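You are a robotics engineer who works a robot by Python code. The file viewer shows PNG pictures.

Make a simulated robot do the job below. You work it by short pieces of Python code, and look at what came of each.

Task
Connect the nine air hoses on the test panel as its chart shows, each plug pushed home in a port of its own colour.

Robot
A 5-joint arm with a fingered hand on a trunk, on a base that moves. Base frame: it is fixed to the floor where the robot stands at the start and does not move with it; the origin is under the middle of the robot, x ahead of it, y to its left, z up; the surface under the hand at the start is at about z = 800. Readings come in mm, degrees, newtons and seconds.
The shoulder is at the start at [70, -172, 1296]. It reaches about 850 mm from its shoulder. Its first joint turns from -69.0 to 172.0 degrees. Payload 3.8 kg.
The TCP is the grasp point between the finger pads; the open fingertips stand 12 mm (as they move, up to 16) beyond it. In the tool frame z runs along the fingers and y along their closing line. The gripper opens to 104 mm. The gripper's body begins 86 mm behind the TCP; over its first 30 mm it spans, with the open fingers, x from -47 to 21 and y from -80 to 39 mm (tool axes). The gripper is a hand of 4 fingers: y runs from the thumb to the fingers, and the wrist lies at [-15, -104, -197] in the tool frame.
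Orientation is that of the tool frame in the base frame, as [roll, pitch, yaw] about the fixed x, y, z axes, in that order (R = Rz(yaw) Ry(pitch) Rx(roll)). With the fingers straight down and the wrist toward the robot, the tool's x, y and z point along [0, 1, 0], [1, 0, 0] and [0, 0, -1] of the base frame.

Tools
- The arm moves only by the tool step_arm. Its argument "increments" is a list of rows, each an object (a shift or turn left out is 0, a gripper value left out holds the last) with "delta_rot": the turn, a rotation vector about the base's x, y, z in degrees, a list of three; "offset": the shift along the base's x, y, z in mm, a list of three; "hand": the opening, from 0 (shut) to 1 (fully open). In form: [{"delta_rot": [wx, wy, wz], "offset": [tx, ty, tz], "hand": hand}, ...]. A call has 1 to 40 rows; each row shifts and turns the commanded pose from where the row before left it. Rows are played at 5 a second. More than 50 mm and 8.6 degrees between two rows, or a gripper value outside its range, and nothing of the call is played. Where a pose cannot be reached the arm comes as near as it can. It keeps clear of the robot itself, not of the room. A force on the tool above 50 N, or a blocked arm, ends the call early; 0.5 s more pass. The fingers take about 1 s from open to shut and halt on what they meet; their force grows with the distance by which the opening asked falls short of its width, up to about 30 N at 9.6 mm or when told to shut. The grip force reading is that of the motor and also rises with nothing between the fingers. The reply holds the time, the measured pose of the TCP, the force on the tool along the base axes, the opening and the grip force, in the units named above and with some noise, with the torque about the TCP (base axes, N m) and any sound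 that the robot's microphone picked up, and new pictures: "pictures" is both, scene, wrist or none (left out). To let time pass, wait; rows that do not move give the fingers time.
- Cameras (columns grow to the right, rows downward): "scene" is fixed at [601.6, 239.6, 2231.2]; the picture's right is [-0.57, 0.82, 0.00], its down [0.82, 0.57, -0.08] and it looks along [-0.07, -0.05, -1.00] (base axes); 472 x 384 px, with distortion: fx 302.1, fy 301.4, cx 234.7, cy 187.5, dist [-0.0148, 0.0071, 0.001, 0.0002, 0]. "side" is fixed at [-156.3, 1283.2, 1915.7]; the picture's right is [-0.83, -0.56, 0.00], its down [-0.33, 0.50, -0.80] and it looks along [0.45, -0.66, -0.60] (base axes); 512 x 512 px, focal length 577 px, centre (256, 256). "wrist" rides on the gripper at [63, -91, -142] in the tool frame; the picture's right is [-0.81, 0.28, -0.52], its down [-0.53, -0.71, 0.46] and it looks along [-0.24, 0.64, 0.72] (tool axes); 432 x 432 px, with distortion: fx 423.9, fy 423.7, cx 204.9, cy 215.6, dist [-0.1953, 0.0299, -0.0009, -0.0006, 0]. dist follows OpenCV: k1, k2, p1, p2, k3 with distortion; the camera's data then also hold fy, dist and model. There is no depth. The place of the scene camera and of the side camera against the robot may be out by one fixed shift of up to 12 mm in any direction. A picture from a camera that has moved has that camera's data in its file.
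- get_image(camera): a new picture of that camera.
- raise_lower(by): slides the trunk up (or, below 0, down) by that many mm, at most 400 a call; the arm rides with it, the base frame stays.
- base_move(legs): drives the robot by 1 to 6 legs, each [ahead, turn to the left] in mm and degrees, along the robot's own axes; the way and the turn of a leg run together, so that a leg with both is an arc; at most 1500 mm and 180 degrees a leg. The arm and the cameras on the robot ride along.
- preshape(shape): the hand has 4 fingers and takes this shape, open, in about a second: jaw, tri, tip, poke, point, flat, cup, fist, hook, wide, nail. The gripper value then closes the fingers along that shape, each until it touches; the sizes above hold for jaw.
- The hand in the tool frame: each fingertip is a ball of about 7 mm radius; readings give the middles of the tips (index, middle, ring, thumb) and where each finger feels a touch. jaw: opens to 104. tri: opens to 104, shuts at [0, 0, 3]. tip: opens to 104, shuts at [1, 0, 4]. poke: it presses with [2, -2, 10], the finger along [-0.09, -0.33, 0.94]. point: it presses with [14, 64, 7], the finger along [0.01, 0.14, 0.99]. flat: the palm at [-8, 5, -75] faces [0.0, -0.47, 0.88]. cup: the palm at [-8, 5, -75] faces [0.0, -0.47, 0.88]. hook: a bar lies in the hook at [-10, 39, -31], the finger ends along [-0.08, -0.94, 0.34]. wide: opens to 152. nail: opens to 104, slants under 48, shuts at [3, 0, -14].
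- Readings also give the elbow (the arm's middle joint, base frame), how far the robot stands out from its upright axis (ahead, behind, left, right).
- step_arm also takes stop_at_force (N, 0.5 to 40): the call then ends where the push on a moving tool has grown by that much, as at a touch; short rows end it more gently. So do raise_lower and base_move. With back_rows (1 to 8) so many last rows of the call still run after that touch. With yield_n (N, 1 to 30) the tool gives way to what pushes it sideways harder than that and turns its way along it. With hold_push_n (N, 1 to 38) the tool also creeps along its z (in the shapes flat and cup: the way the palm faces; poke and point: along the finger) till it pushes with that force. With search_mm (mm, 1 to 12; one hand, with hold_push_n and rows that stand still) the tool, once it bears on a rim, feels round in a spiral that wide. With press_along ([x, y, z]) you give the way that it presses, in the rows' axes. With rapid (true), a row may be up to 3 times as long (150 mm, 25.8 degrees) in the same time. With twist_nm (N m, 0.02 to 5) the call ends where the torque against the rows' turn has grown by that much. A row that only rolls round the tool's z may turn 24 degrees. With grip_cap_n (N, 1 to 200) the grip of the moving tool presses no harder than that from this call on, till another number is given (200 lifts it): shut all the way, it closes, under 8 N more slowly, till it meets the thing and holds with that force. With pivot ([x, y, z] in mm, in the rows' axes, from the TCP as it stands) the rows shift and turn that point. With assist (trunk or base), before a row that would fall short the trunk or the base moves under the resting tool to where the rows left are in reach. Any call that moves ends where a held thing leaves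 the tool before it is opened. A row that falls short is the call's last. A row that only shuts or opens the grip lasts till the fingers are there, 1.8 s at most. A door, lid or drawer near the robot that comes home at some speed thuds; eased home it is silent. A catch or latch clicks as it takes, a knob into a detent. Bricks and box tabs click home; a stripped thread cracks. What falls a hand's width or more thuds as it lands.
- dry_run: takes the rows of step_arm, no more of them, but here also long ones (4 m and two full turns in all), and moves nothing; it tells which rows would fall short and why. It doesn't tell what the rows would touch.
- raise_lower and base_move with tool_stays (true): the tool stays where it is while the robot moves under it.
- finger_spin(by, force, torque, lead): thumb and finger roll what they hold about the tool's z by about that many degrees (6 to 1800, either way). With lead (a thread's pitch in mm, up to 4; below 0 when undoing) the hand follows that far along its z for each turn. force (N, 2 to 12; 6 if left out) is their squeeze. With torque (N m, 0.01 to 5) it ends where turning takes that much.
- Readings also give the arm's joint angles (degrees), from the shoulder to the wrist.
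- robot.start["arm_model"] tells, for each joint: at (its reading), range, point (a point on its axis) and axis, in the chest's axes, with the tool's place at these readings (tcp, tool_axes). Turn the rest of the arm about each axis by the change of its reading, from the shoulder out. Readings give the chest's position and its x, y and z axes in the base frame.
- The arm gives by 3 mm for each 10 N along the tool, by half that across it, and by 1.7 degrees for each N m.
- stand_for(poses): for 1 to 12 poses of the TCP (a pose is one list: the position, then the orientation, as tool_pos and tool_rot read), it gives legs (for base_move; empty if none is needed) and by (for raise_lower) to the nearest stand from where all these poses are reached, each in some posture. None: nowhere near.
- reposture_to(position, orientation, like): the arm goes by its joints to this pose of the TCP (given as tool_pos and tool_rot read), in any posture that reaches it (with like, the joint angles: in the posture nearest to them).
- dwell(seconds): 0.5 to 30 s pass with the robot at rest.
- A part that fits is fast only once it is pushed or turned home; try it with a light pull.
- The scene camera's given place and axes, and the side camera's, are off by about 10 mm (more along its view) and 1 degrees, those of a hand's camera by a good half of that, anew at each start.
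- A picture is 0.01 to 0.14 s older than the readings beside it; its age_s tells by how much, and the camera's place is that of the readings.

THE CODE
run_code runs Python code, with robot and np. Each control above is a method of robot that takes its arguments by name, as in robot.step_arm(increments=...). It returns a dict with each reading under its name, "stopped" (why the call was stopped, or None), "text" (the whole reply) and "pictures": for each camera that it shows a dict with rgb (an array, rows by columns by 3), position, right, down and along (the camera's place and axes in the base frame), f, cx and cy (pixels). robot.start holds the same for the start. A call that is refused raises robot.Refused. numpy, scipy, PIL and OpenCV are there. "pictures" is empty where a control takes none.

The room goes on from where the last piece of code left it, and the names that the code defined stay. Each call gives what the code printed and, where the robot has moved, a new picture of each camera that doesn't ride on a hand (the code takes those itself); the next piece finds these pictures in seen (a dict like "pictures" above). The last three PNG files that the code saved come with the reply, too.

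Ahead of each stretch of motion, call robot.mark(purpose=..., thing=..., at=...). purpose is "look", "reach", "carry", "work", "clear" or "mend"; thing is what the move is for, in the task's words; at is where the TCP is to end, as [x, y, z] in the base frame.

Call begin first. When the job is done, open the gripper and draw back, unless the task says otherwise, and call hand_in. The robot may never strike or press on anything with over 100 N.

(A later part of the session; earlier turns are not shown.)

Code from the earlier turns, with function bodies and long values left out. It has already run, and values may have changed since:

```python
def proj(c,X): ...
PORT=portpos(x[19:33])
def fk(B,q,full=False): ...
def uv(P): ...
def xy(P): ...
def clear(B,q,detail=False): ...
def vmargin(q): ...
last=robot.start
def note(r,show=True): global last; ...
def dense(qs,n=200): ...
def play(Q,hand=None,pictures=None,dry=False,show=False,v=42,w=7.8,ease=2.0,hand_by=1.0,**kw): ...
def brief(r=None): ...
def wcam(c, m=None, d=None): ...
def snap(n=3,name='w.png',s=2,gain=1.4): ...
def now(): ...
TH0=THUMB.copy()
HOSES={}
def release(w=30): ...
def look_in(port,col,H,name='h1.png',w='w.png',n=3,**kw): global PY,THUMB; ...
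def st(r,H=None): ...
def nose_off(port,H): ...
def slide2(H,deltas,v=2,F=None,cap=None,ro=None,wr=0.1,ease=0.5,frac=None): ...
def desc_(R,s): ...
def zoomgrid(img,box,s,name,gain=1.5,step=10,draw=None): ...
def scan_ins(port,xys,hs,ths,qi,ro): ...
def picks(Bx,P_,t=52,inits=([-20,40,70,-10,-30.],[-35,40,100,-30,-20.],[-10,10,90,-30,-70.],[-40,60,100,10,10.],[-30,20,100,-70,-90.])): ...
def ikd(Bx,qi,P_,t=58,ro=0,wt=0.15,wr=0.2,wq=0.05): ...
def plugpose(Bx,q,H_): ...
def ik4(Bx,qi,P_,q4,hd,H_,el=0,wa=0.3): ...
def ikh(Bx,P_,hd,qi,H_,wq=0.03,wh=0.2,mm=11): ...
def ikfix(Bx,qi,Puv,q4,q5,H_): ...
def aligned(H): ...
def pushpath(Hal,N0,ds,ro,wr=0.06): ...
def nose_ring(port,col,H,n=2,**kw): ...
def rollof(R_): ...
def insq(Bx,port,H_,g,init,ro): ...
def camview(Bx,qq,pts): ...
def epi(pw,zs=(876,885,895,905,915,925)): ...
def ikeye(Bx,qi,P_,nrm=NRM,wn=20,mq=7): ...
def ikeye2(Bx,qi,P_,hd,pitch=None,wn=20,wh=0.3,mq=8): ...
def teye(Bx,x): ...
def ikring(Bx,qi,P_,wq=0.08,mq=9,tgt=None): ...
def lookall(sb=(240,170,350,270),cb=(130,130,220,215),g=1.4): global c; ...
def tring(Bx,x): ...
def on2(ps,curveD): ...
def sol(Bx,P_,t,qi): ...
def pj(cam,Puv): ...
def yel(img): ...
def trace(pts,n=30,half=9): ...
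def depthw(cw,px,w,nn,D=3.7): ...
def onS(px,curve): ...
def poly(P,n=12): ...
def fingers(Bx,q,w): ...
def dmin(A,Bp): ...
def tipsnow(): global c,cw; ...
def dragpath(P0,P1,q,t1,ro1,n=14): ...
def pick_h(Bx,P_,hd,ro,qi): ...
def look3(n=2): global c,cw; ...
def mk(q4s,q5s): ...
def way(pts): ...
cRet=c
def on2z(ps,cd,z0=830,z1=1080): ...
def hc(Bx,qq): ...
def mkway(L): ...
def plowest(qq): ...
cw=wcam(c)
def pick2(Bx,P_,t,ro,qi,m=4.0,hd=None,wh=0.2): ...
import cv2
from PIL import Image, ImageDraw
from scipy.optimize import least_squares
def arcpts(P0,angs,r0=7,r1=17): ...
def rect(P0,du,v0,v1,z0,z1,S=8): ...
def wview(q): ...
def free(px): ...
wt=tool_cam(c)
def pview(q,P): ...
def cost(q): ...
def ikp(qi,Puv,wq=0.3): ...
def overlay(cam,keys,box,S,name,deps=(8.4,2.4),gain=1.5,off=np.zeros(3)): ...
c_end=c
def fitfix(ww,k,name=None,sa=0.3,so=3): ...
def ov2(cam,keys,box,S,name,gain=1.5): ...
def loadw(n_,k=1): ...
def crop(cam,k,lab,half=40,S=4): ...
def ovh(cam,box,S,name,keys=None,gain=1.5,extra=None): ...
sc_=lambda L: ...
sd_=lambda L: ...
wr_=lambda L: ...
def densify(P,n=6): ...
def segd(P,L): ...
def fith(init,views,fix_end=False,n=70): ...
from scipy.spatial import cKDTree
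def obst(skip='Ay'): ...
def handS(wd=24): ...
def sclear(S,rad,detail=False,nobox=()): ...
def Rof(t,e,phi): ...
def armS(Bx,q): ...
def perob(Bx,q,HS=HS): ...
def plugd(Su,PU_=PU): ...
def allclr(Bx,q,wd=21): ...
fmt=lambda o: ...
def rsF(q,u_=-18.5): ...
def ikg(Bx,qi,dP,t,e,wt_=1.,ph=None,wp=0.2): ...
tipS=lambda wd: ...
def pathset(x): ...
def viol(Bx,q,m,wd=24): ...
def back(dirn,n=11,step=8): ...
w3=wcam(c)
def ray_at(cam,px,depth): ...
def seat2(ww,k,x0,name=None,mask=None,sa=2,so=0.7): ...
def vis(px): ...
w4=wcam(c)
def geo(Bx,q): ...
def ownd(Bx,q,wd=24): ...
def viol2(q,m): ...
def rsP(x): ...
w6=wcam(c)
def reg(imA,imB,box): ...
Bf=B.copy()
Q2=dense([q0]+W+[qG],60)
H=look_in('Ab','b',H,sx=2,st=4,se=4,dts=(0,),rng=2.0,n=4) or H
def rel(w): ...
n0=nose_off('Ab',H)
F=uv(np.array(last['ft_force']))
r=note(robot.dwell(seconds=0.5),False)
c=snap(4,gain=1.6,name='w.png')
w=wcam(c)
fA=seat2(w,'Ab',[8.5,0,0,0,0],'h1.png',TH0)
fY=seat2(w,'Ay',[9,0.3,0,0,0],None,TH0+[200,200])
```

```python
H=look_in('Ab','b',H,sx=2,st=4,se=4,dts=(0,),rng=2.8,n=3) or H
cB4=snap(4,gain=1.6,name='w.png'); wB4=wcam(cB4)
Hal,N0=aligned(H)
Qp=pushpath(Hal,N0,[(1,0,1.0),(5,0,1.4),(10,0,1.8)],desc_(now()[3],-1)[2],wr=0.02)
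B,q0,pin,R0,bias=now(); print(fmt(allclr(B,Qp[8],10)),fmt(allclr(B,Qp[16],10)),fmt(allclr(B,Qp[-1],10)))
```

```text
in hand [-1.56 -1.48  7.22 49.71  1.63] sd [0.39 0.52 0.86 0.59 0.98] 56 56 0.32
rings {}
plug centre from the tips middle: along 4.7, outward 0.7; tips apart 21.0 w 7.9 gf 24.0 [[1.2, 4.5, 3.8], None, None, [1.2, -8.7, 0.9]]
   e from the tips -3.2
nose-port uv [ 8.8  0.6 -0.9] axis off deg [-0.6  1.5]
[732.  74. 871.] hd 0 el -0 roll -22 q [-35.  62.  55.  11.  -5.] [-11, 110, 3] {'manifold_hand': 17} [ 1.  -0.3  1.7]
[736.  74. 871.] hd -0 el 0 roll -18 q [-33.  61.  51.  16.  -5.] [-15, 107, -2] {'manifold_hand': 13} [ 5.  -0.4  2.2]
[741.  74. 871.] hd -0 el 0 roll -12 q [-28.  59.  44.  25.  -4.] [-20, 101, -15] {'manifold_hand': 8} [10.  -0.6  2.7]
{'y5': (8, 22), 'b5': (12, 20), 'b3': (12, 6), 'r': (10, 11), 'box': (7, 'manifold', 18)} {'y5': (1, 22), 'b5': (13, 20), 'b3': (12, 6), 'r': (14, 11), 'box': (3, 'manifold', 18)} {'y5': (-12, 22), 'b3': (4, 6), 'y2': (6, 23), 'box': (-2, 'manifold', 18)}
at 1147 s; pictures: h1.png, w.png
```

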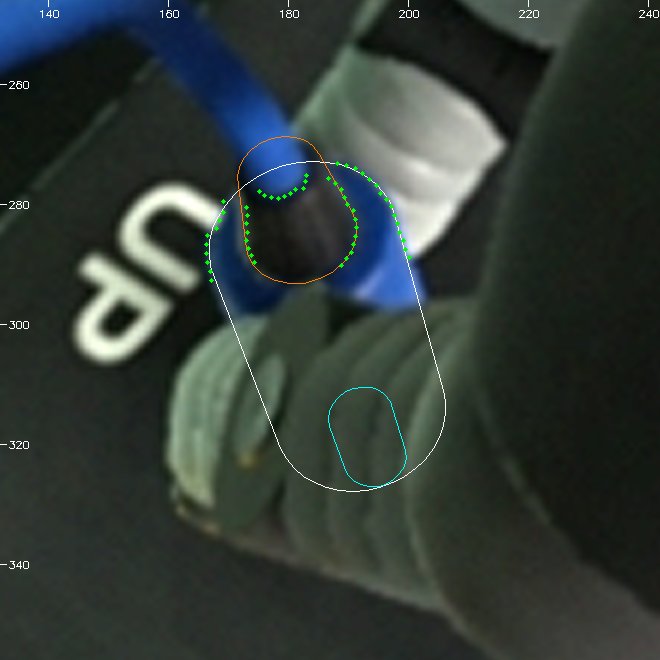

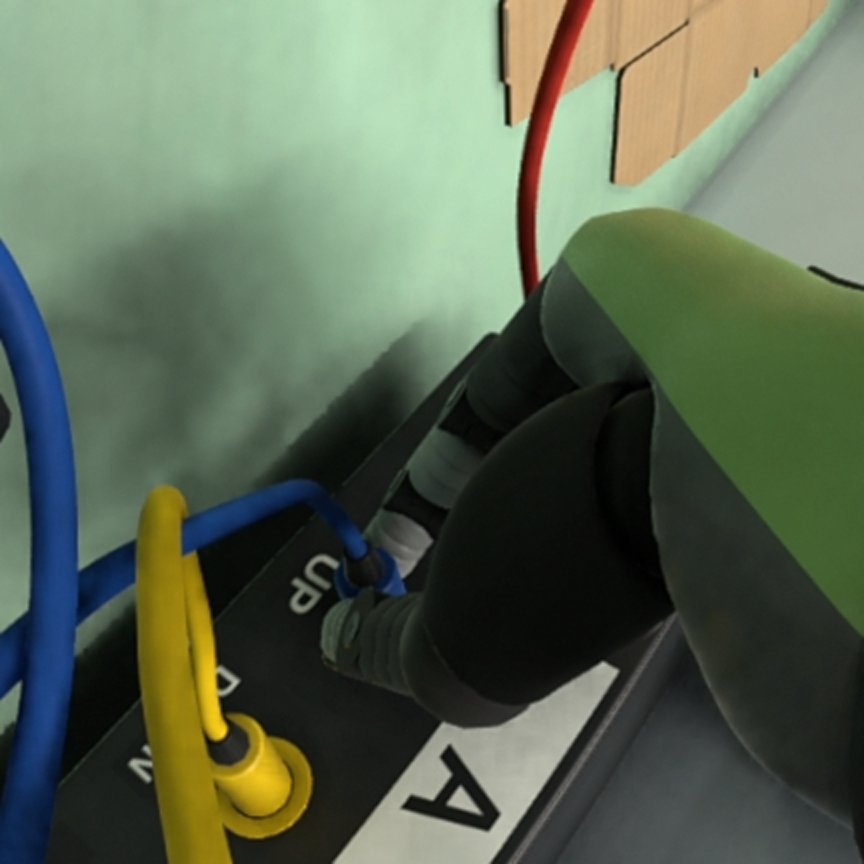

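```python
g0=geo(B,q0); qq=[q0]
for d in ([1,0,0.9],[5,0,1.2],[9,0,1.5]):
    qq.append(ikg(B,qq[-1],g0[0]+d,g0[1],g0[2],wt_=1.0,ph=g0[3],wp=0.5)); g=geo(B,qq[-1]); print(qq[-1].round(1),g[0].round(1),np.round(g[1:],1),fmt(allclr(B,qq[-1],10)))
Qp=np.vstack([np.linspace(qq[i],qq[i+1],8,endpoint=False) for i in range(3)]+[qq[-1][None]])
r=play(Qp,v=2.4,ease=.5,stop_at_force=14,grip_cap_n=28); brief(); print('heard',r.get('heard')); st(r,H); print(nose_off('Ab',H))
r=note(robot.dwell(seconds=0.5),False); print('mean',uv(np.array(r['mean force'])).round(2),r['gripper_width'],r['grasp_force'],r.get('heard'))
c=snap(4,gain=1.6,name='w.png'); w=wcam(c)
fA=seat2(w,'Ab',[8.5,0,0,0,0],'h1.png',TH0); fY=seat2(w,'Ay',[9,0.3,0,0,0],None,TH0+[200,200])
if fA and fY: rel(w)
```

```text
[-34.5  61.8  55.   10.9  -5.5] [-15.6   2.5  -0.1] [ 51.    2.8 -21.4] {'y5': (7, 22), 'b5': (11, 20), 'b3': (11, 6), 'r': (10, 11), 'box': (7, 'manifold', 18)}
[-33.2  61.2  53.6  11.8  -6.8] [-11.6   2.5   0.2] [ 51.8   2.9 -21.1] {'y5': (5, 22), 'b5': (12, 20), 'b3': (10, 6), 'r': (10, 11), 'box': (3, 'manifold', 18)}
[-31.8  60.6  52.1  12.7  -8.1] [-7.6  2.5  0.5] [ 52.7   3.1 -20.9] {'y5': (2, 22), 'b5': (14, 20), 'b3': (9, 6), 'r': (11, 11), 'box': (-1, 'manifold', 18)}
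STOPPED stopped in row 4: the force on the tool changed by as much as was asked; the commanded pose now lies on the row's line, as far along as the tool got
t 1148.9 tcp uv [726.4  76.  870. ] B [  -3.3  268.1   51.8 1376.7] q [-33.5  61.   54.2  11.1  -6.8] F uv [-8.6 -0.6  2.5] w 7.5 gf 27.9 bias [ 2.3 -1.5  1.5] [-0.  -0.1 -0. ] stopped stopped in row 4: the force on the tool changed by as much as was asked; the commanded pose now lies on the row's line, as far along as the tool got
heard None
t 1148.9 F [-8.6, 0.2, 2.5] w 7.5 gf 27.9 tips [0.7, 8.9, 3.7] [1.2, -12.8, 1.8] touch [[0.4, 4.9, 3.0], None, None, [0.7, -8.4, 2.2]] z 867.2 [-0.4  1.8]
[10.69 -0.36 -2.04]
mean [-8.77 -0.24  3.47] 7.5 28.4 None
Ab (array([ 7. , -0.8, -0.7, -0.7,  1. ]), array([1.1, 0.4, 0.5, 0.8, 0.8]), 58, 61, 0.34)
Ay (array([ 8.9,  0.7,  0.3,  0.1, -2.4]), array([1.4, 0.3, 0.6, 1. , 1. ]), 43, 43, 0.22)
{'Ab': array([-3.26, -1.66]), 'Ay': array([3.05, 0.43])}
at 1149 s; pictures: scene, side, w.png, h1.png
```

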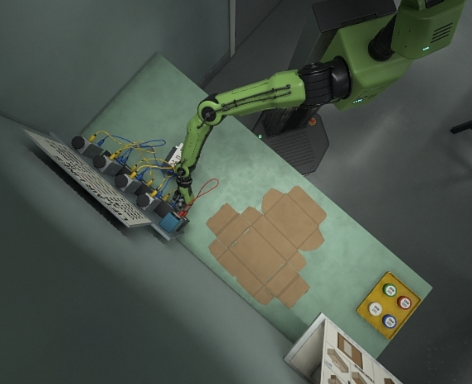

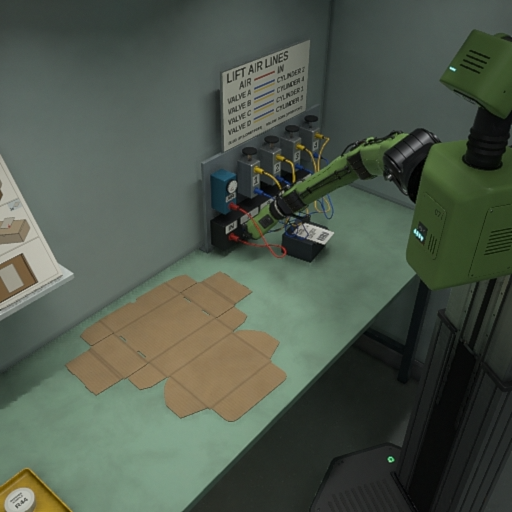

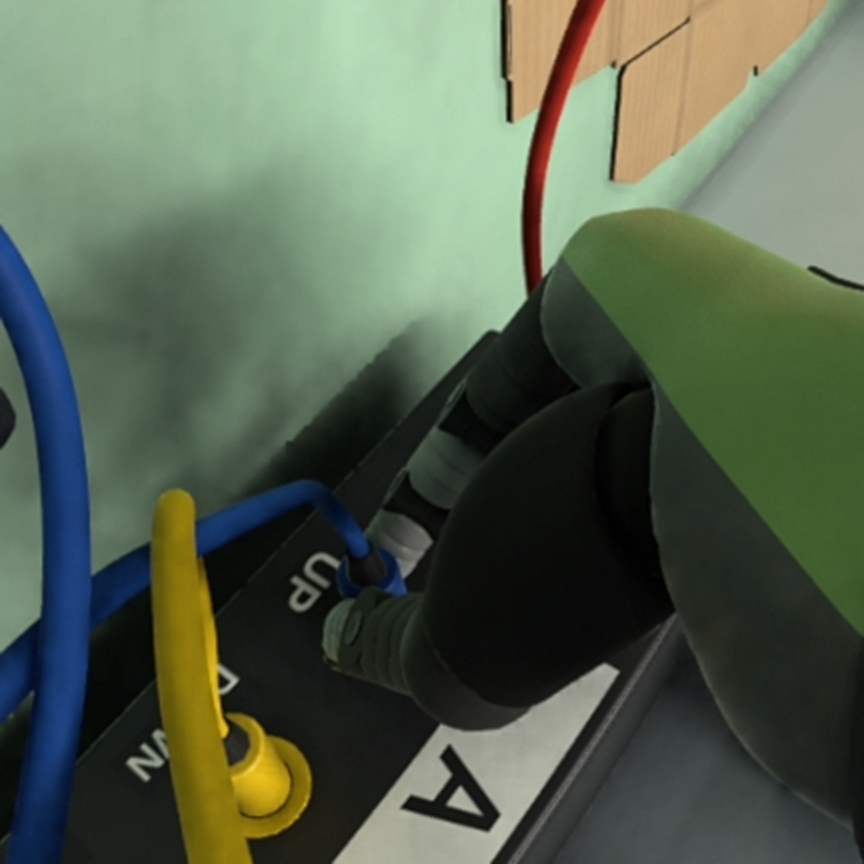

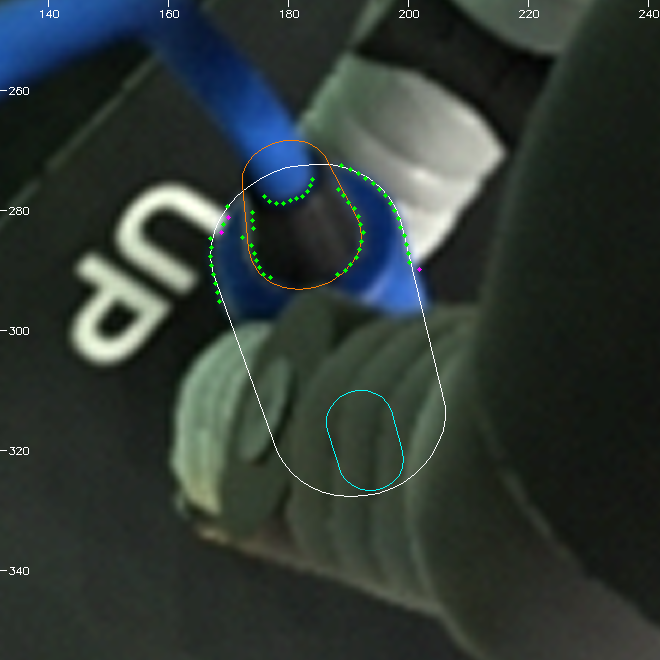

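```python
def Mof(cam): 
    M=np.eye(4); M[:3,:3]=np.c_[cam['right'],cam['down'],cam['along']]; M[:3,3]=cam['position']; return M
def orth(M):
    U,_,V=np.linalg.svd(M[:3,:3]); M=M.copy(); M[:3,:3]=U@V; return M
Ts=[np.linalg.inv(orth(Mof(cc)))@orth(Mof(wcam(cc))) for cc in (c,cB4,c_end,cRet,cw)]
print([T[:3,3].round(1).tolist() for T in Ts]); Tc=orth(np.mean(Ts,0))
def calw(n_,k=4):
    cam=loadw(n_,k); M=orth(Mof(cam))@Tc; cam=dict(cam); cam['position']=M[:3,3]; cam['right'],cam['down'],cam['along']=M[:3,0],M[:3,1],M[:3,2]
    for a in ('f','fy','cx','cy','dist'): cam[a]=w[a]
    return cam
for n_ in (2529,2537,2539,2553):
    ww=calw(n_); print(n_,uv(ww['position']-PORT['Ab']).round(0))
    fA=seat2(ww,'Ab',[8.5,0,0,0,0],'h1.png' if n_==2553 else None,TH0+([0,0] if n_<2553 else [-4,14])); fY=seat2(ww,'Ay',[9,0.3,0,0,0],None,TH0+[200,200])
    if fA and fY: rel(ww)
print(uv(w['position']-PORT['Ab']).round(0))
zoomgrid(calw(2553)['rgb'],(60,240,240,432),5,'a.png',gain=1.8,step=20); zoomgrid(w['rgb'],(60,240,240,432),5,'b.png',gain=1.8,step=20)
```

```text
[[9.0, -0.2, -9.2], [9.0, -0.2, -9.2], [9.0, -0.2, -9.2], [9.0, -0.2, -9.2], [8.9, -0.1, -9.2]]
2529 [-155.   61.  113.]
Ab (array([ 9.8,  1.5, -0.5, -2.1,  3. ]), array([0.7, 0.3, 0.6, 0.6, 1. ]), 65, 67, 0.25)
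Ay (array([11.1,  0.5, -0.2, -1.4, -1.5]), array([0.7, 0.5, 0.5, 0.7, 0.9]), 82, 83, 0.26)
{'Ab': array([ 5.89, -0.92]), 'Ay': array([4.3 , 3.44])}
2537 [-160.   60.  112.]
Ab (array([11.3,  0.9,  0. , -0.9, -3. ]), array([0.8, 0.3, 0.6, 0.7, 0.9]), 53, 53, 0.33)
Ay (array([10.8,  0.8, -0.4, -2. , -0.9]), array([0.7, 0.5, 0.5, 0.8, 0.7]), 82, 82, 0.3)
{'Ab': array([4.42, 5.05]), 'Ay': array([4.87, 2.43])}
2539 [-160.   60.  112.]
Ab (array([11.2,  1. , -0.1, -0.2, -4. ]), array([0.8, 0.3, 0.6, 0.5, 1. ]), 56, 56, 0.3)
Ay (array([10.9,  0.8, -0.5, -1.4, -1.4]), array([0.7, 0.5, 0.5, 0.7, 0.9]), 81, 81, 0.27)
{'Ab': array([4.3 , 5.08]), 'Ay': array([4.68, 2.57])}
2553 [-160.   60.  112.]
Ab (array([11.2,  1. ,  0.1, -0.8, -3.1]), array([0.8, 0.3, 0.6, 0.6, 0.8]), 74, 74, 0.3)
Ay (array([10.8,  0.8, -0.4, -2. , -0.9]), array([0.7, 0.5, 0.5, 0.8, 0.7]), 82, 82, 0.3)
{'Ab': array([4.51, 5.03]), 'Ay': array([4.88, 2.41])}
[-178.  -58.   76.]
at 1149 s; pictures: h1.png, a.png, b.png
```

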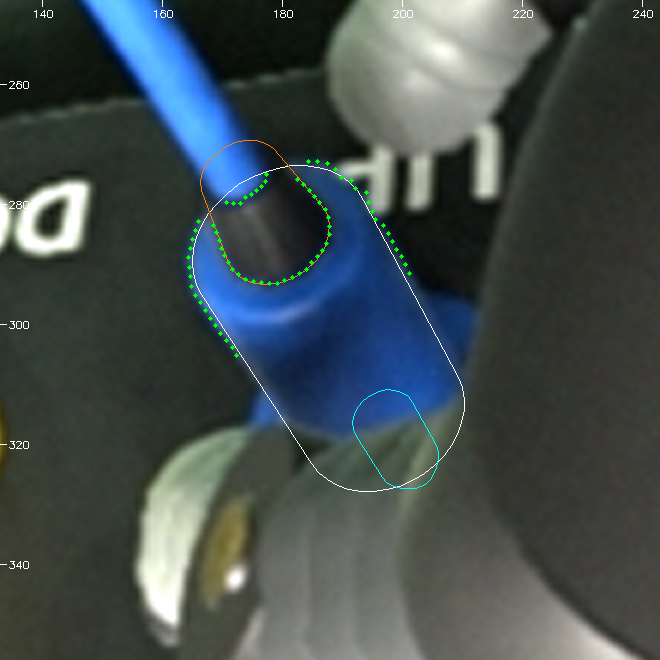

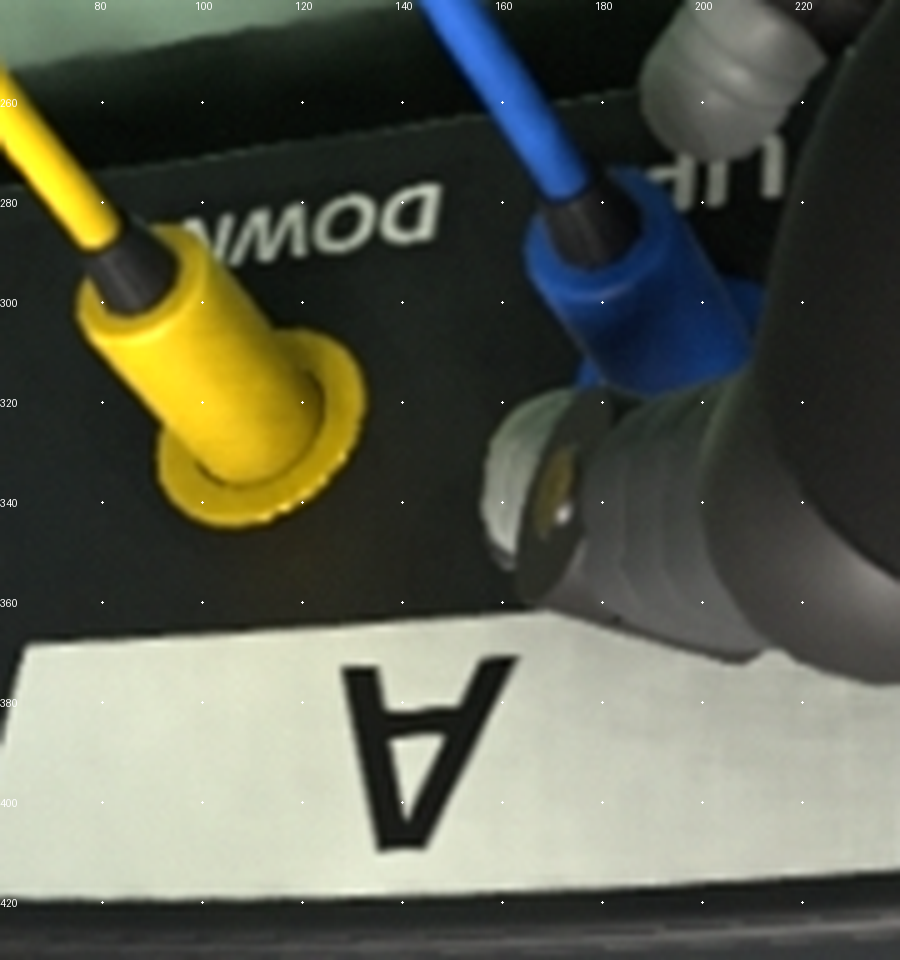

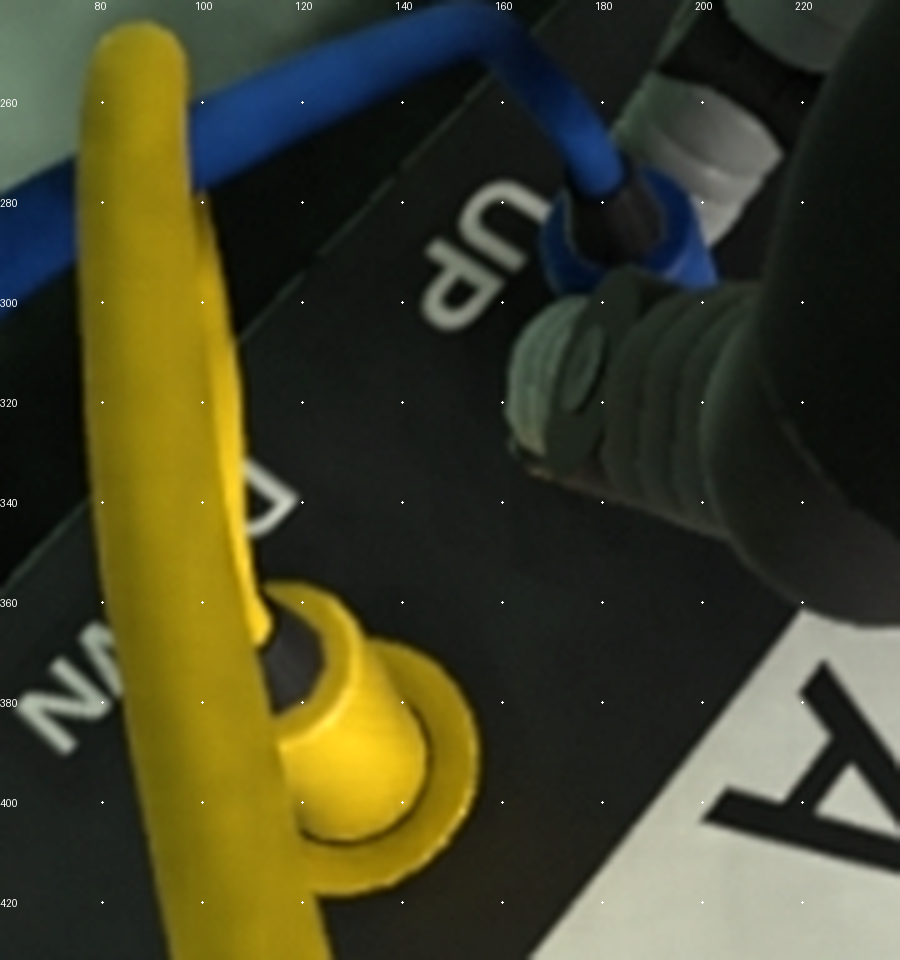

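```python
B,q0,pin,R0,bias=now(); g0=geo(B,q0)
q1=ikg(B,q0,g0[0]+[-4.0,0.3,1.6],g0[1],g0[2],ph=g0[3],wp=0.5)
r=play(dense([q0,q1],8),v=3,ease=0.5); brief(); st(r,H)
r=note(robot.dwell(seconds=0.5),False); print('mean',uv(np.array(r['mean force'])).round(2),r['gripper_width'],r['grasp_force'],r.get('heard'))
c=snap(4,gain=1.6,name='w.png'); w=wcam(c)
fA=seat2(w,'Ab',[8.5,0,0,0,0],'h1.png',TH0); fY=seat2(w,'Ay',[9,0.3,0,0,0],None,TH0+[200,200])
if fA and fY: rel(w)
```

```text
t 1150.1 tcp uv [725.4  76.4 871.8] B [  -0.1  268.    51.8 1377.9] q [-35.2  62.1  55.9  10.1  -5. ] F uv [ 0.3 -0.8 -1.2] w 7.4 gf 27.8 bias [ 0.5 -1.7 -0.4] [-0.1  0.   0. ] stopped None
t 1150.1 F [0.2, -0.8, -1.2] w 7.4 gf 27.8 tips [0.7, 8.9, 3.7] [1.2, -12.8, 1.8] touch [[0.3, 4.8, 3.9], None, None, [0.7, -9.3, 2.2]] z 869.5 [-0.1  1.8]
mean [ 0.39 -0.53 -0.86] 7.4 28.3 None
Ab (array([ 8.5,  0.3,  0.3, -0.8,  0.1]), array([1.1, 0.4, 0.5, 0.8, 0.8]), 59, 60, 0.37)
Ay (array([ 8.6,  0.9,  1.1,  0.4, -3. ]), array([1.2, 0.2, 0.6, 0.4, 0.8]), 59, 59, 0.22)
{'Ab': array([ 1.17, -0.43]), 'Ay': array([4.81, 1.21])}
at 1151 s; pictures: scene, side, w.png, h1.png
```

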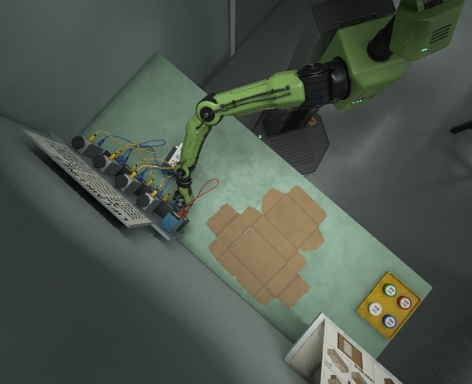

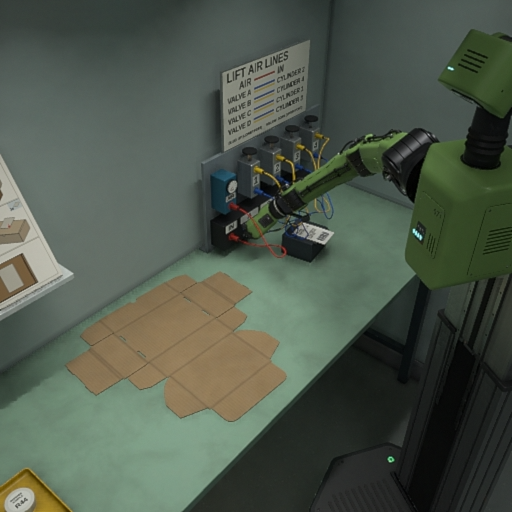

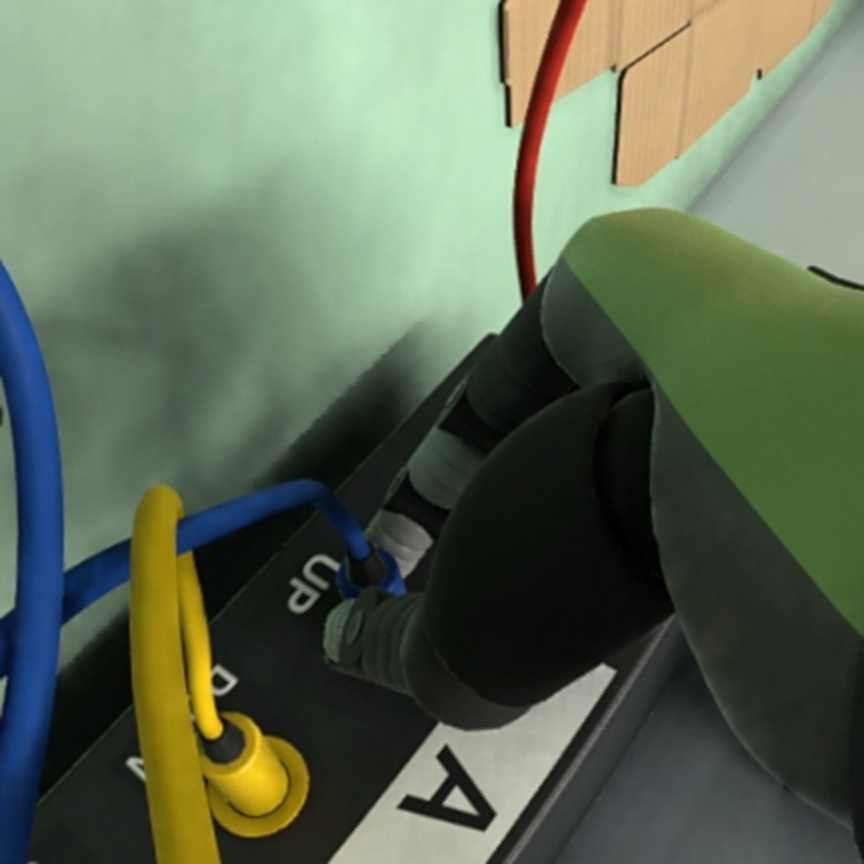

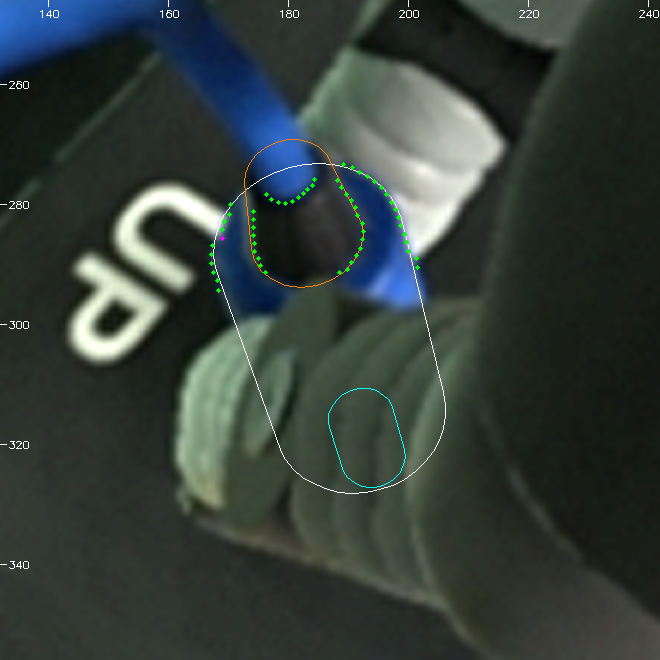

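```python
TH='blue hose plug (valve A UP)'
robot.mark(purpose='clear',thing=TH,at=list(map(float,np.round(fk(Bf,Q2[0])[0]+[0,0,105],0))))
release(23); brief()
c=snap(6,gain=1.6,name='w.png'); w=wcam(c)
fA=seat2(w,'Ab',[8.5,0,0,0,0],'h1.png',TH0+[-4,14]); fY=seat2(w,'Ay',[9,0.3,0,0,0],None,TH0+[200,200])
if fA and fY: rel(w)
B,q0,pin,R0,bias=now(); print(geo(B,q0))
Q3=dense([q0,Q2[54],Q2[48],Q2[40],Q2[30],Q2[20],Q2[10],Q2[0]],60)
for q in Q3[:30:3]: print(geo(B,q)[0].round(0),fmt(allclr(B,q,22)),round(ownd(B,q,22)))
```

```text
t 1152.7 tcp uv [723.2  76.7 871.2] B [  -0.3  268.2   51.8 1377.9] q [-35.4  62.2  56.   10.2  -4.9] F uv [-0.9  0.8 -0.2] w 25.4 gf 0.1 bias [-0.9 -1.3 -1.1] [ 0.1 -0.  -0.1] stopped None
Ab (array([ 7.1,  0.6,  0.7, -0.8, -0.2]), array([1.1, 0.4, 0.5, 0.6, 0.9]), 77, 78, 0.25)
Ay (array([ 9.4,  1.6,  0.5,  0.7, -2.3]), array([1.3, 0.2, 0.6, 0.4, 0.8]), 58, 58, 0.27)
{'Ab': array([ 2.1, -2.1]), 'Ay': array([ 5.12, -0.28])}
(array([-17.43,   3.32,  -0.17]), np.float64(50.584242507215066), np.float64(2.577930466304453), np.float64(-21.72651137596168))
[-17.   3.  -0.] {'y5': (9, 22), 'b5': (13, 19), 'b3': (11, 6), 'r': (9, 11), 'box': (8, 'manifold', 18)} 0
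[-20.   2.  -0.] {'y5': (12, 22), 'b5': (12, 19), 'b3': (13, 6), 'r': (8, 11), 'box': (11, 'manifold', 18)} 1
[-23.   2.   0.] {'y5': (14, 22), 'b5': (10, 19), 'r': (7, 11), 'box': (14, 'manifold', 18)} 2
[-26.   2.   1.] {'b5': (9, 19), 'r': (7, 11)} 2
[-28.   1.   3.] {'b5': (10, 19), 'r': (9, 11)} 4
[-31.   1.   4.] {'y5': (14, 6), 'b5': (10, 18), 'r': (10, 11)} 3
[-35.   0.   5.] {'y5': (12, 6), 'b5': (9, 18), 'r': (10, 11)} 5
[-39.  -0.   6.] {'y5': (10, 6), 'b5': (9, 18), 'r': (9, 5)} 6
[-44.  -1.   6.] {'y5': (9, 6), 'b5': (9, 18), 'r': (8, 5)} 7
[-48.  -1.   6.] {'y5': (8, 6), 'b5': (9, 19), 'r': (6, 5)} 11
at 1153 s; pictures: scene, side, w.png, h1.png
```

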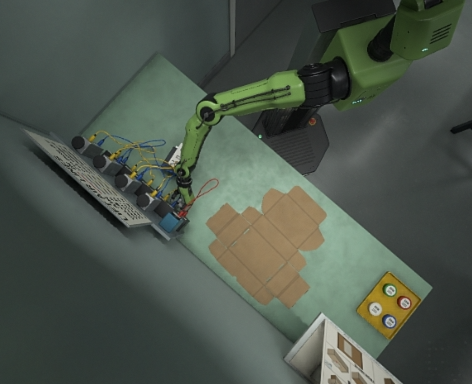

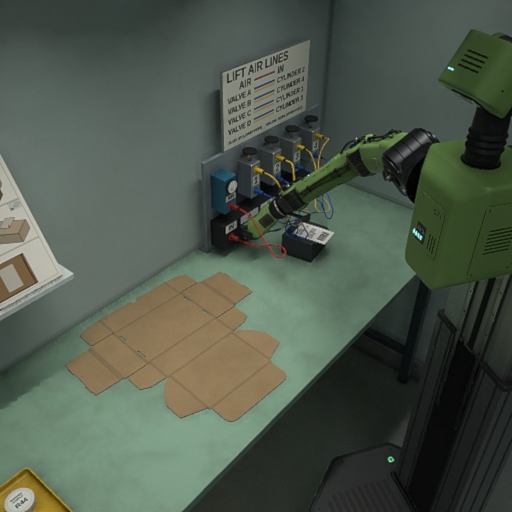

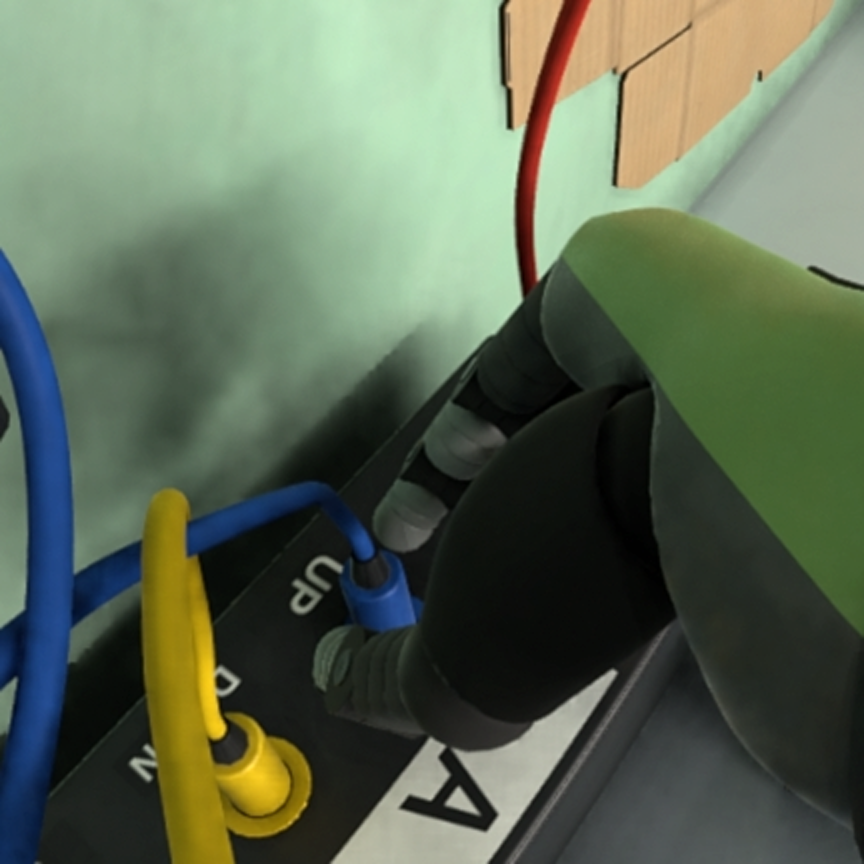

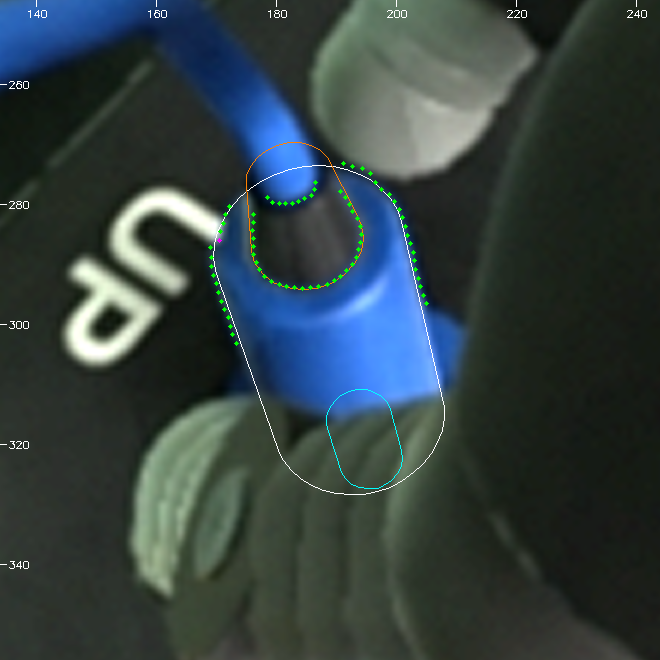

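```python
r=play(Q3,v=10,w=4.5,ease=1.0,stop_at_force=3); brief()
c=snap(6,gain=1.6,name='w.png'); w7=wcam(c)
tiles=[]
for nm,ww in (('first',w3),('nudged',w4),('leaning',w6),('now',w7)):
    s_,q_=reg(np.asarray(w3['rgb']),np.asarray(ww['rgb']),(126,313,148,332)); print(nm,s_.round(2),round(float(q_),2))
    M=np.float32([[7,0,-(128+s_[0])*7],[0,7,-(285+s_[1])*7]]); t_=cv2.warpAffine(np.clip(np.asarray(ww['rgb'])*2.2,0,255).astype(np.uint8),M,(375,560),flags=cv2.INTER_CUBIC)
    for y in range(0,560,35): t_[y,::6]=255
    for x in range(0,375,35): t_[::6,x]=255
    tiles.append(t_)
Image.fromarray(np.hstack(tiles)).save('a.png')
seat2(w7,'Ab',[8.5,0,0,0,0],None,TH0+[-4,14]);
```

```text
t 1156.6 tcp uv [684.4  65.  902.5] B [  -0.6  268.    51.8 1378.4] q [-62.4  81.4  63.9  21.4  -6.6] F uv [-0.1  0.5 -0.2] w 25.4 gf 0.0 bias [-0.4 -2.  -0.9] [ 0.1 -0.   0.1] stopped None
first [-0.  0.] 1.0
nudged [3.33 7.14] 0.96
leaning [2.2  6.19] 0.96
now [4.31 6.61] 0.94
Ab (array([ 8.8,  0.5,  0.3, -0.7, -1.2]), array([0.6, 0.4, 0.6, 0.9, 1.3]), 22, 22, 0.18)
at 1157 s; pictures: scene, side, w.png, a.png
```

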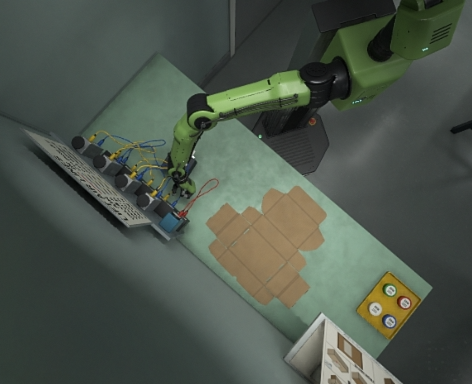

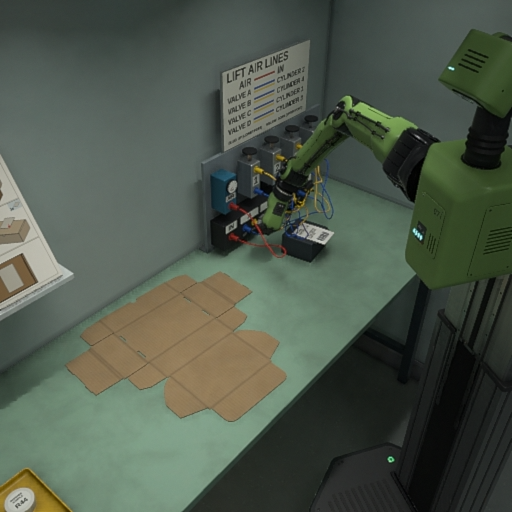

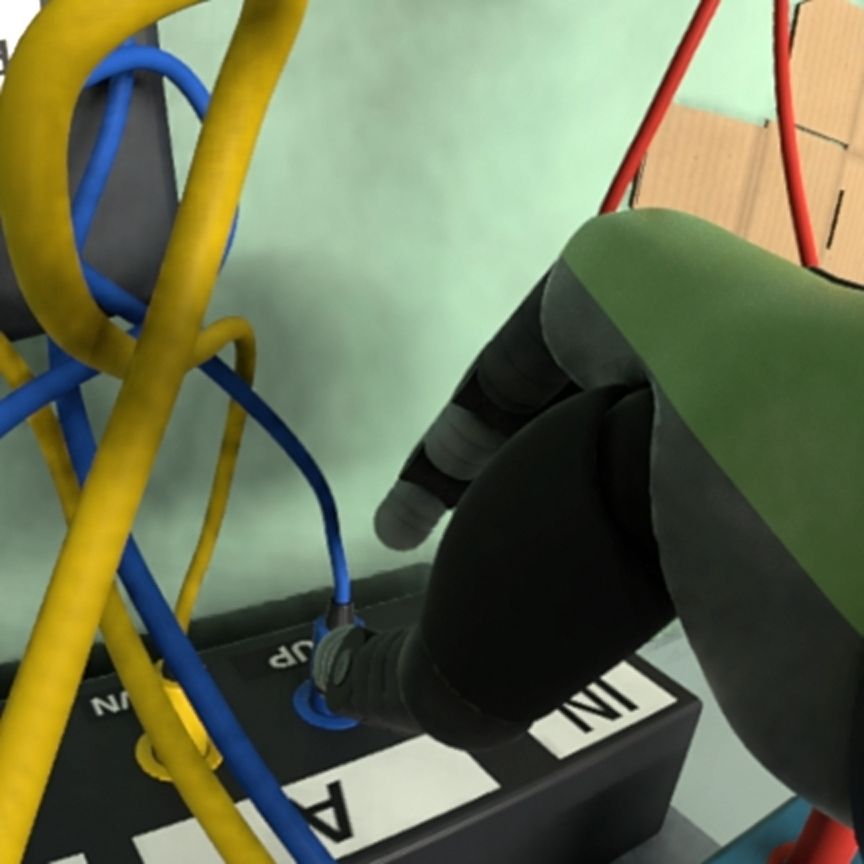

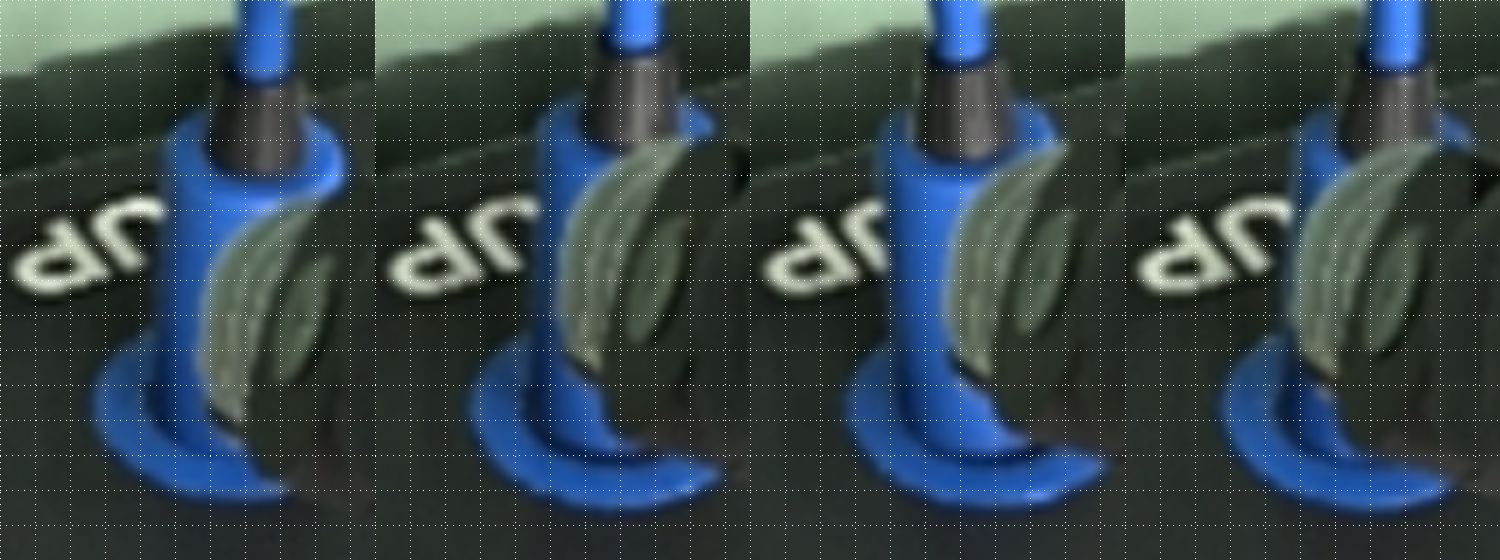

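```python
B,q0,pin,R0,bias=now(); Bh=np.r_[B[:3],1482.]
poly=(np.array([(560,250),(590,215),(650,208),(900,290),(900,900),(415,900),(250,880),(250,830),(300,755),(405,655),(425,560),(465,490),(420,420),(460,350)])/2).astype(np.float32)
def free2(px):
    x,y=px; return min(x-12,y-12,420-x,420-y,-cv2.pointPolygonTest(poly,(float(x),float(y)),True)-8)
def pv(Bx,q,P):
    p,R=fk(Bx,q)[:2]; Pt=(P-p)@R; d=Pt-wt['position']; z=d@wt['along']; x,y=d@wt['right']/max(z,30),d@wt['down']/max(z,30)
    r=np.hypot(x,y); k=1-0.1953*min(r,0.9)**2+0.03*min(r,0.9)**4
    return np.array([204.9+423.9*x*k,215.6+423.7*y*k]),np.linalg.norm(d)
ALLH=cKDTree(np.vstack(list(HOSES.values())))
def hclr(Bx,q,wd=104):
    HS=handS(wd); p,R=fk(Bx,q)[:2]; S=p+HS[:,:3]@R.T; return (ALLH.query(S)[0]-HS[:,3]).min(),(744-uv(S)[:,0]-HS[:,3]).min()
keysR=['By','Cb','Cy','Db','Dy','3b','3y','4b','4y']
def costL(q):
    res=[]
    for k in keysR:
        px,d=pv(Bh,q,PORT[k]+xy([-12,0,0])); res+=[max(0,-free2(px))/5,max(0,d-380)/90]
    h_,pn=hclr(Bh,q); res+=[max(0,50-h_)/4,max(0,120-pn)/5,max(0,8-vmargin(q[None])[0])]
    return np.r_[res,(q-q0)/40]
sols=[]
rng=np.random.default_rng(0)
for s in [[-53,75,116,-84,2],[-60,80,90,-90,0],[-50,70,80,-95,-20],[-40,60,60,-90,-30],[-60,85,100,-95,30],[-55,60,70,-80,-40],[-60,90,90,-90,60],[-60,60,30,-40,-40],[-60,50,40,60,60]]:
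    o=least_squares(costL,np.array(s,float),diff_step=1e-3); q=o.x; p,R=fk(Bh,q)[:2]
    print(round(o.cost,1),q.round(0),uv(p).round(0),'cam',uv(p+R@wt['position']).round(0),np.round(hclr(Bh,q)),{k:int(pv(Bh,q,PORT[k])[1]) for k in PORT if free2(pv(Bh,q,PORT[k]+xy([-12,0,0]))[0])>-6}); sols.append((o.cost,q))
```

```text
13.5 [-38.  60.  96. -97. -22.] [ 584.    8. 1096.] cam [ 440.  124. 1125.] [ 46. 125.] {'Ab': 400, 'Ay': 408, 'Bb': 424, 'By': 442, 'Cb': 469, 'Cy': 495, '3b': 464, '3y': 448, 'Db': 529, 'Dy': 560, '4b': 546, '4y': 532}
4.9 [-58.  67.  86. -83.  -7.] [ 588. -117. 1107.] cam [ 438.   -5. 1115.] [ 53. 118.] {'By': 397, 'Cb': 410, 'Cy': 426, '3b': 384, '3y': 365, 'Db': 449, 'Dy': 474, '4b': 449, '4y': 434}
22.6 [ -21.   41.   83. -107.   79.] [491.  68. 952.] cam [ 503.  247. 1007.] [ 46. 183.] {'By': 422, 'Cb': 464, 'Cy': 502, '3b': 506, '3y': 509, 'Db': 547, 'Dy': 588, '4b': 605, '4y': 608}
5.4 [-58.  66.  87. -77. -17.] [ 596. -107. 1088.] cam [ 439.  -11. 1121.] [ 45. 119.] {'Bb': 395, 'By': 400, 'Cb': 411, 'Cy': 426, '3b': 382, '3y': 362, 'Db': 449, 'Dy': 473, '4b': 446, '4y': 430}
9.3 [-58.  71. 100. -93.  10.] [ 577.  -40. 1114.] cam [ 423.   68. 1114.] [ 48. 119.] {'1b': 347, 'By': 426, '2b': 378, 'Cb': 447, 'Cy': 468, '3b': 435, '3y': 420, 'Db': 498, 'Dy': 527, '4b': 510, '4y': 497}
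268.5 [-61.  63.  51. -30.   6.] [ 617. -275. 1059.] cam [ 467. -175. 1111.] [29. 91.] {'Cy': 366, 'Db': 370, 'Dy': 379}
20.2 [  -8.   46.   74. -102.  -69.] [ 608.   75. 1047.] cam [ 506.  203. 1139.] [ 50. 118.] {'By': 451, '2b': 405, '2y': 383, 'Cb': 486, 'Cy': 518, '3b': 490, '3y': 472, 'Db': 558, 'Dy': 594, '4b': 583, '4y': 569}
461.7 [ -61.   30.  138. -110.    9.] [ 219.   40. 1053.] cam [ 148.  174. 1163.] [308. 461.] {}
861.7 [-78.  24. -10. 115.  -6.] [  82. -314. 1205.] cam [  -1. -367. 1365.] [533. 622.] {}
at 1157 s; pictures: none, as the robot has not moved
```

```python
qL=sols[1][1]
for hh in np.linspace(B[3],1482,6): print(round(hh),fmt(allclr(np.r_[B[:3],hh],q0,25)))
Q4=dense([q0,np.array([-58,79,88,-27,-4.]),np.array([-55.5,76,103,-62,-2.]),np.array([-56,72,101,-83,-3.]),qL],100)
for i in list(range(0,100,7))+[99]:
    q=Q4[i]; wd=25+79*np.clip(i/99,0,1); print(q.round(0),uv(fk(Bh,q)[0]).round(0),np.round(hclr(Bh,q,wd)),{k:v for k,v in clear(Bh,q,True).items() if v<40},fmt(allclr(Bh,q,wd)))
```

```text
1378 {'b5': (10, 18), 'r': (14, 5)}
1399 {'r': (13, 17)}
1420 {}
1441 {}
1461 {}
1482 {}
[-62.  81.  64.  21.  -7.] [ 685.   67. 1007.] [32. 40.] {} {}
[-61.  81.  69.  12.  -6.] [ 685.   78. 1002.] [36. 40.] {} {}
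[-61.  81.  74.   3.  -6.] [683.  86. 999.] [24. 42.] {} {}
[-60.  80.  78.  -6.  -5.] [ 680.   93. 1000.] [15. 46.] {} {'r': (13, 21)}
[-59.  80.  83. -15.  -5.] [ 676.   98. 1003.] [10. 52.] {} {'r': (7, 21)}
[-58.  79.  87. -25.  -4.] [ 670.  101. 1008.] [ 8. 60.] {} {'r': (6, 21)}
[-57.  79.  91. -34.  -4.] [ 661.  104. 1016.] [10. 72.] {} {'r': (8, 18)}
[-57.  78.  96. -43.  -3.] [ 648.  112. 1024.] [16. 84.] {} {'r': (13, 18)}
[-56.  77. 101. -51.  -2.] [ 635.  113. 1035.] [27. 93.] {} {}
[-56.  76. 103. -60.  -2.] [ 628.   97. 1049.] [42. 96.] {} {}
[-56.  75. 103. -70.  -2.] [ 624.   60. 1069.] [70. 94.] {} {}
[-56.  73. 102. -80.  -3.] [ 612.   20. 1091.] [ 35. 100.] {} {}
[-56.  71. 100. -83.  -3.] [ 602.   -7. 1093.] [ 33. 108.] {} {}
[-57.  69.  95. -83.  -5.] [ 597.  -49. 1095.] [ 24. 111.] {} {}
[-58.  67.  87. -83.  -7.] [ 590. -108. 1105.] [ 50. 117.] {} {}
[-58.  67.  86. -83.  -7.] [ 588. -117. 1107.] [ 53. 118.] {} {}
at 1157 s; pictures: none, as the robot has not moved
```

```python
Q4=dense([q0,np.array([-60.5,80.5,87,-29,-3.]),np.array([-57.5,77,102,-62,-2.]),np.array([-58,73.5,102,-86,-3.]),qL],100)
mn=99
for i in range(100):
    q=Q4[i]; wd=25+79*i/99; h_=hclr(Bh,q,wd); o=allclr(Bh,q,wd); m=min(h_[0],o['plug'][0],o['box'][0]); mn=min(mn,m)
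    if i%9==0: print(q.round(0),uv(fk(Bh,q)[0]).round(0),np.round(h_),round(m))
print('min',mn,vmargin(Q4).min())
if mn>12:
    robot.mark(purpose='clear',thing='air hoses on the test panel',at=list(map(float,np.round(fk(Bh,qL)[0],0))))
    r=note(robot.raise_lower(by=1482-B[3]),False); brief()
    Q4[0]=now()[1]
    r=play(Q4,hand=1.0,v=32,w=7); brief(); print(r.get('heard'))
    cL=snap(8,gain=1.4,name='w.png'); wL=wcam(cL)
```

```text
[-62.  81.  64.  21.  -7.] [ 685.   67. 1007.] [32. 40.] 32
[-62.  81.  70.   8.  -5.] [ 686.   70. 1002.] [39. 39.] 34
[-62.  81.  76.  -4.  -4.] [ 685.   74. 1002.] [32. 42.] 32
[-61.  81.  81. -17.  -4.] [ 681.   77. 1006.] [29. 48.] 29
[-61.  81.  87. -29.  -3.] [ 674.   79. 1015.] [27. 58.] 27
[-59.  80.  93. -40.  -3.] [ 658.   89. 1025.] [24. 75.] 24
[-58.  78.  99. -51.  -2.] [ 638.   96. 1037.] [33. 90.] 33
[-58.  77. 102. -63.  -2.] [ 629.   75. 1056.] [54. 94.] 54
[-58.  75. 102. -78.  -2.] [ 619.   25. 1091.] [37. 95.] 37
[-58.  73. 102. -86.  -3.] [ 601.   -4. 1107.] [ 42. 109.] 42
[-58.  70.  97. -86.  -5.] [ 595.  -45. 1104.] [ 32. 113.] 32
[-58.  67.  86. -83.  -7.] [ 588. -117. 1107.] [ 53. 118.] 53
min 24.35990218593072 3.6000000000000014
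t 1158.4 tcp uv [ 684.2   64.4 1006. ] B [   0.1  265.4   51.8 1481.5] q [-62.5  81.4  63.9  21.5  -6.6] F uv [ 0.2  0.2 -0.4] w 25.4 gf 0.1 bias [-0.7  0.3 -0.2] [ 0.1 -0.  -0.1] stopped None
t 1162.4 tcp uv [ 587.9 -117.8 1106.5] B [   0.   265.5   51.8 1481.3] q [-58.4  66.8  86.4 -83.4  -6.9] F uv [0.3 0.5 1.2] w 99.9 gf 0.0 bias [-0.8  2.1 -1. ] [ 0.1  0.  -0. ] stopped None
None
at 1162 s; pictures: scene, side, w.png
```

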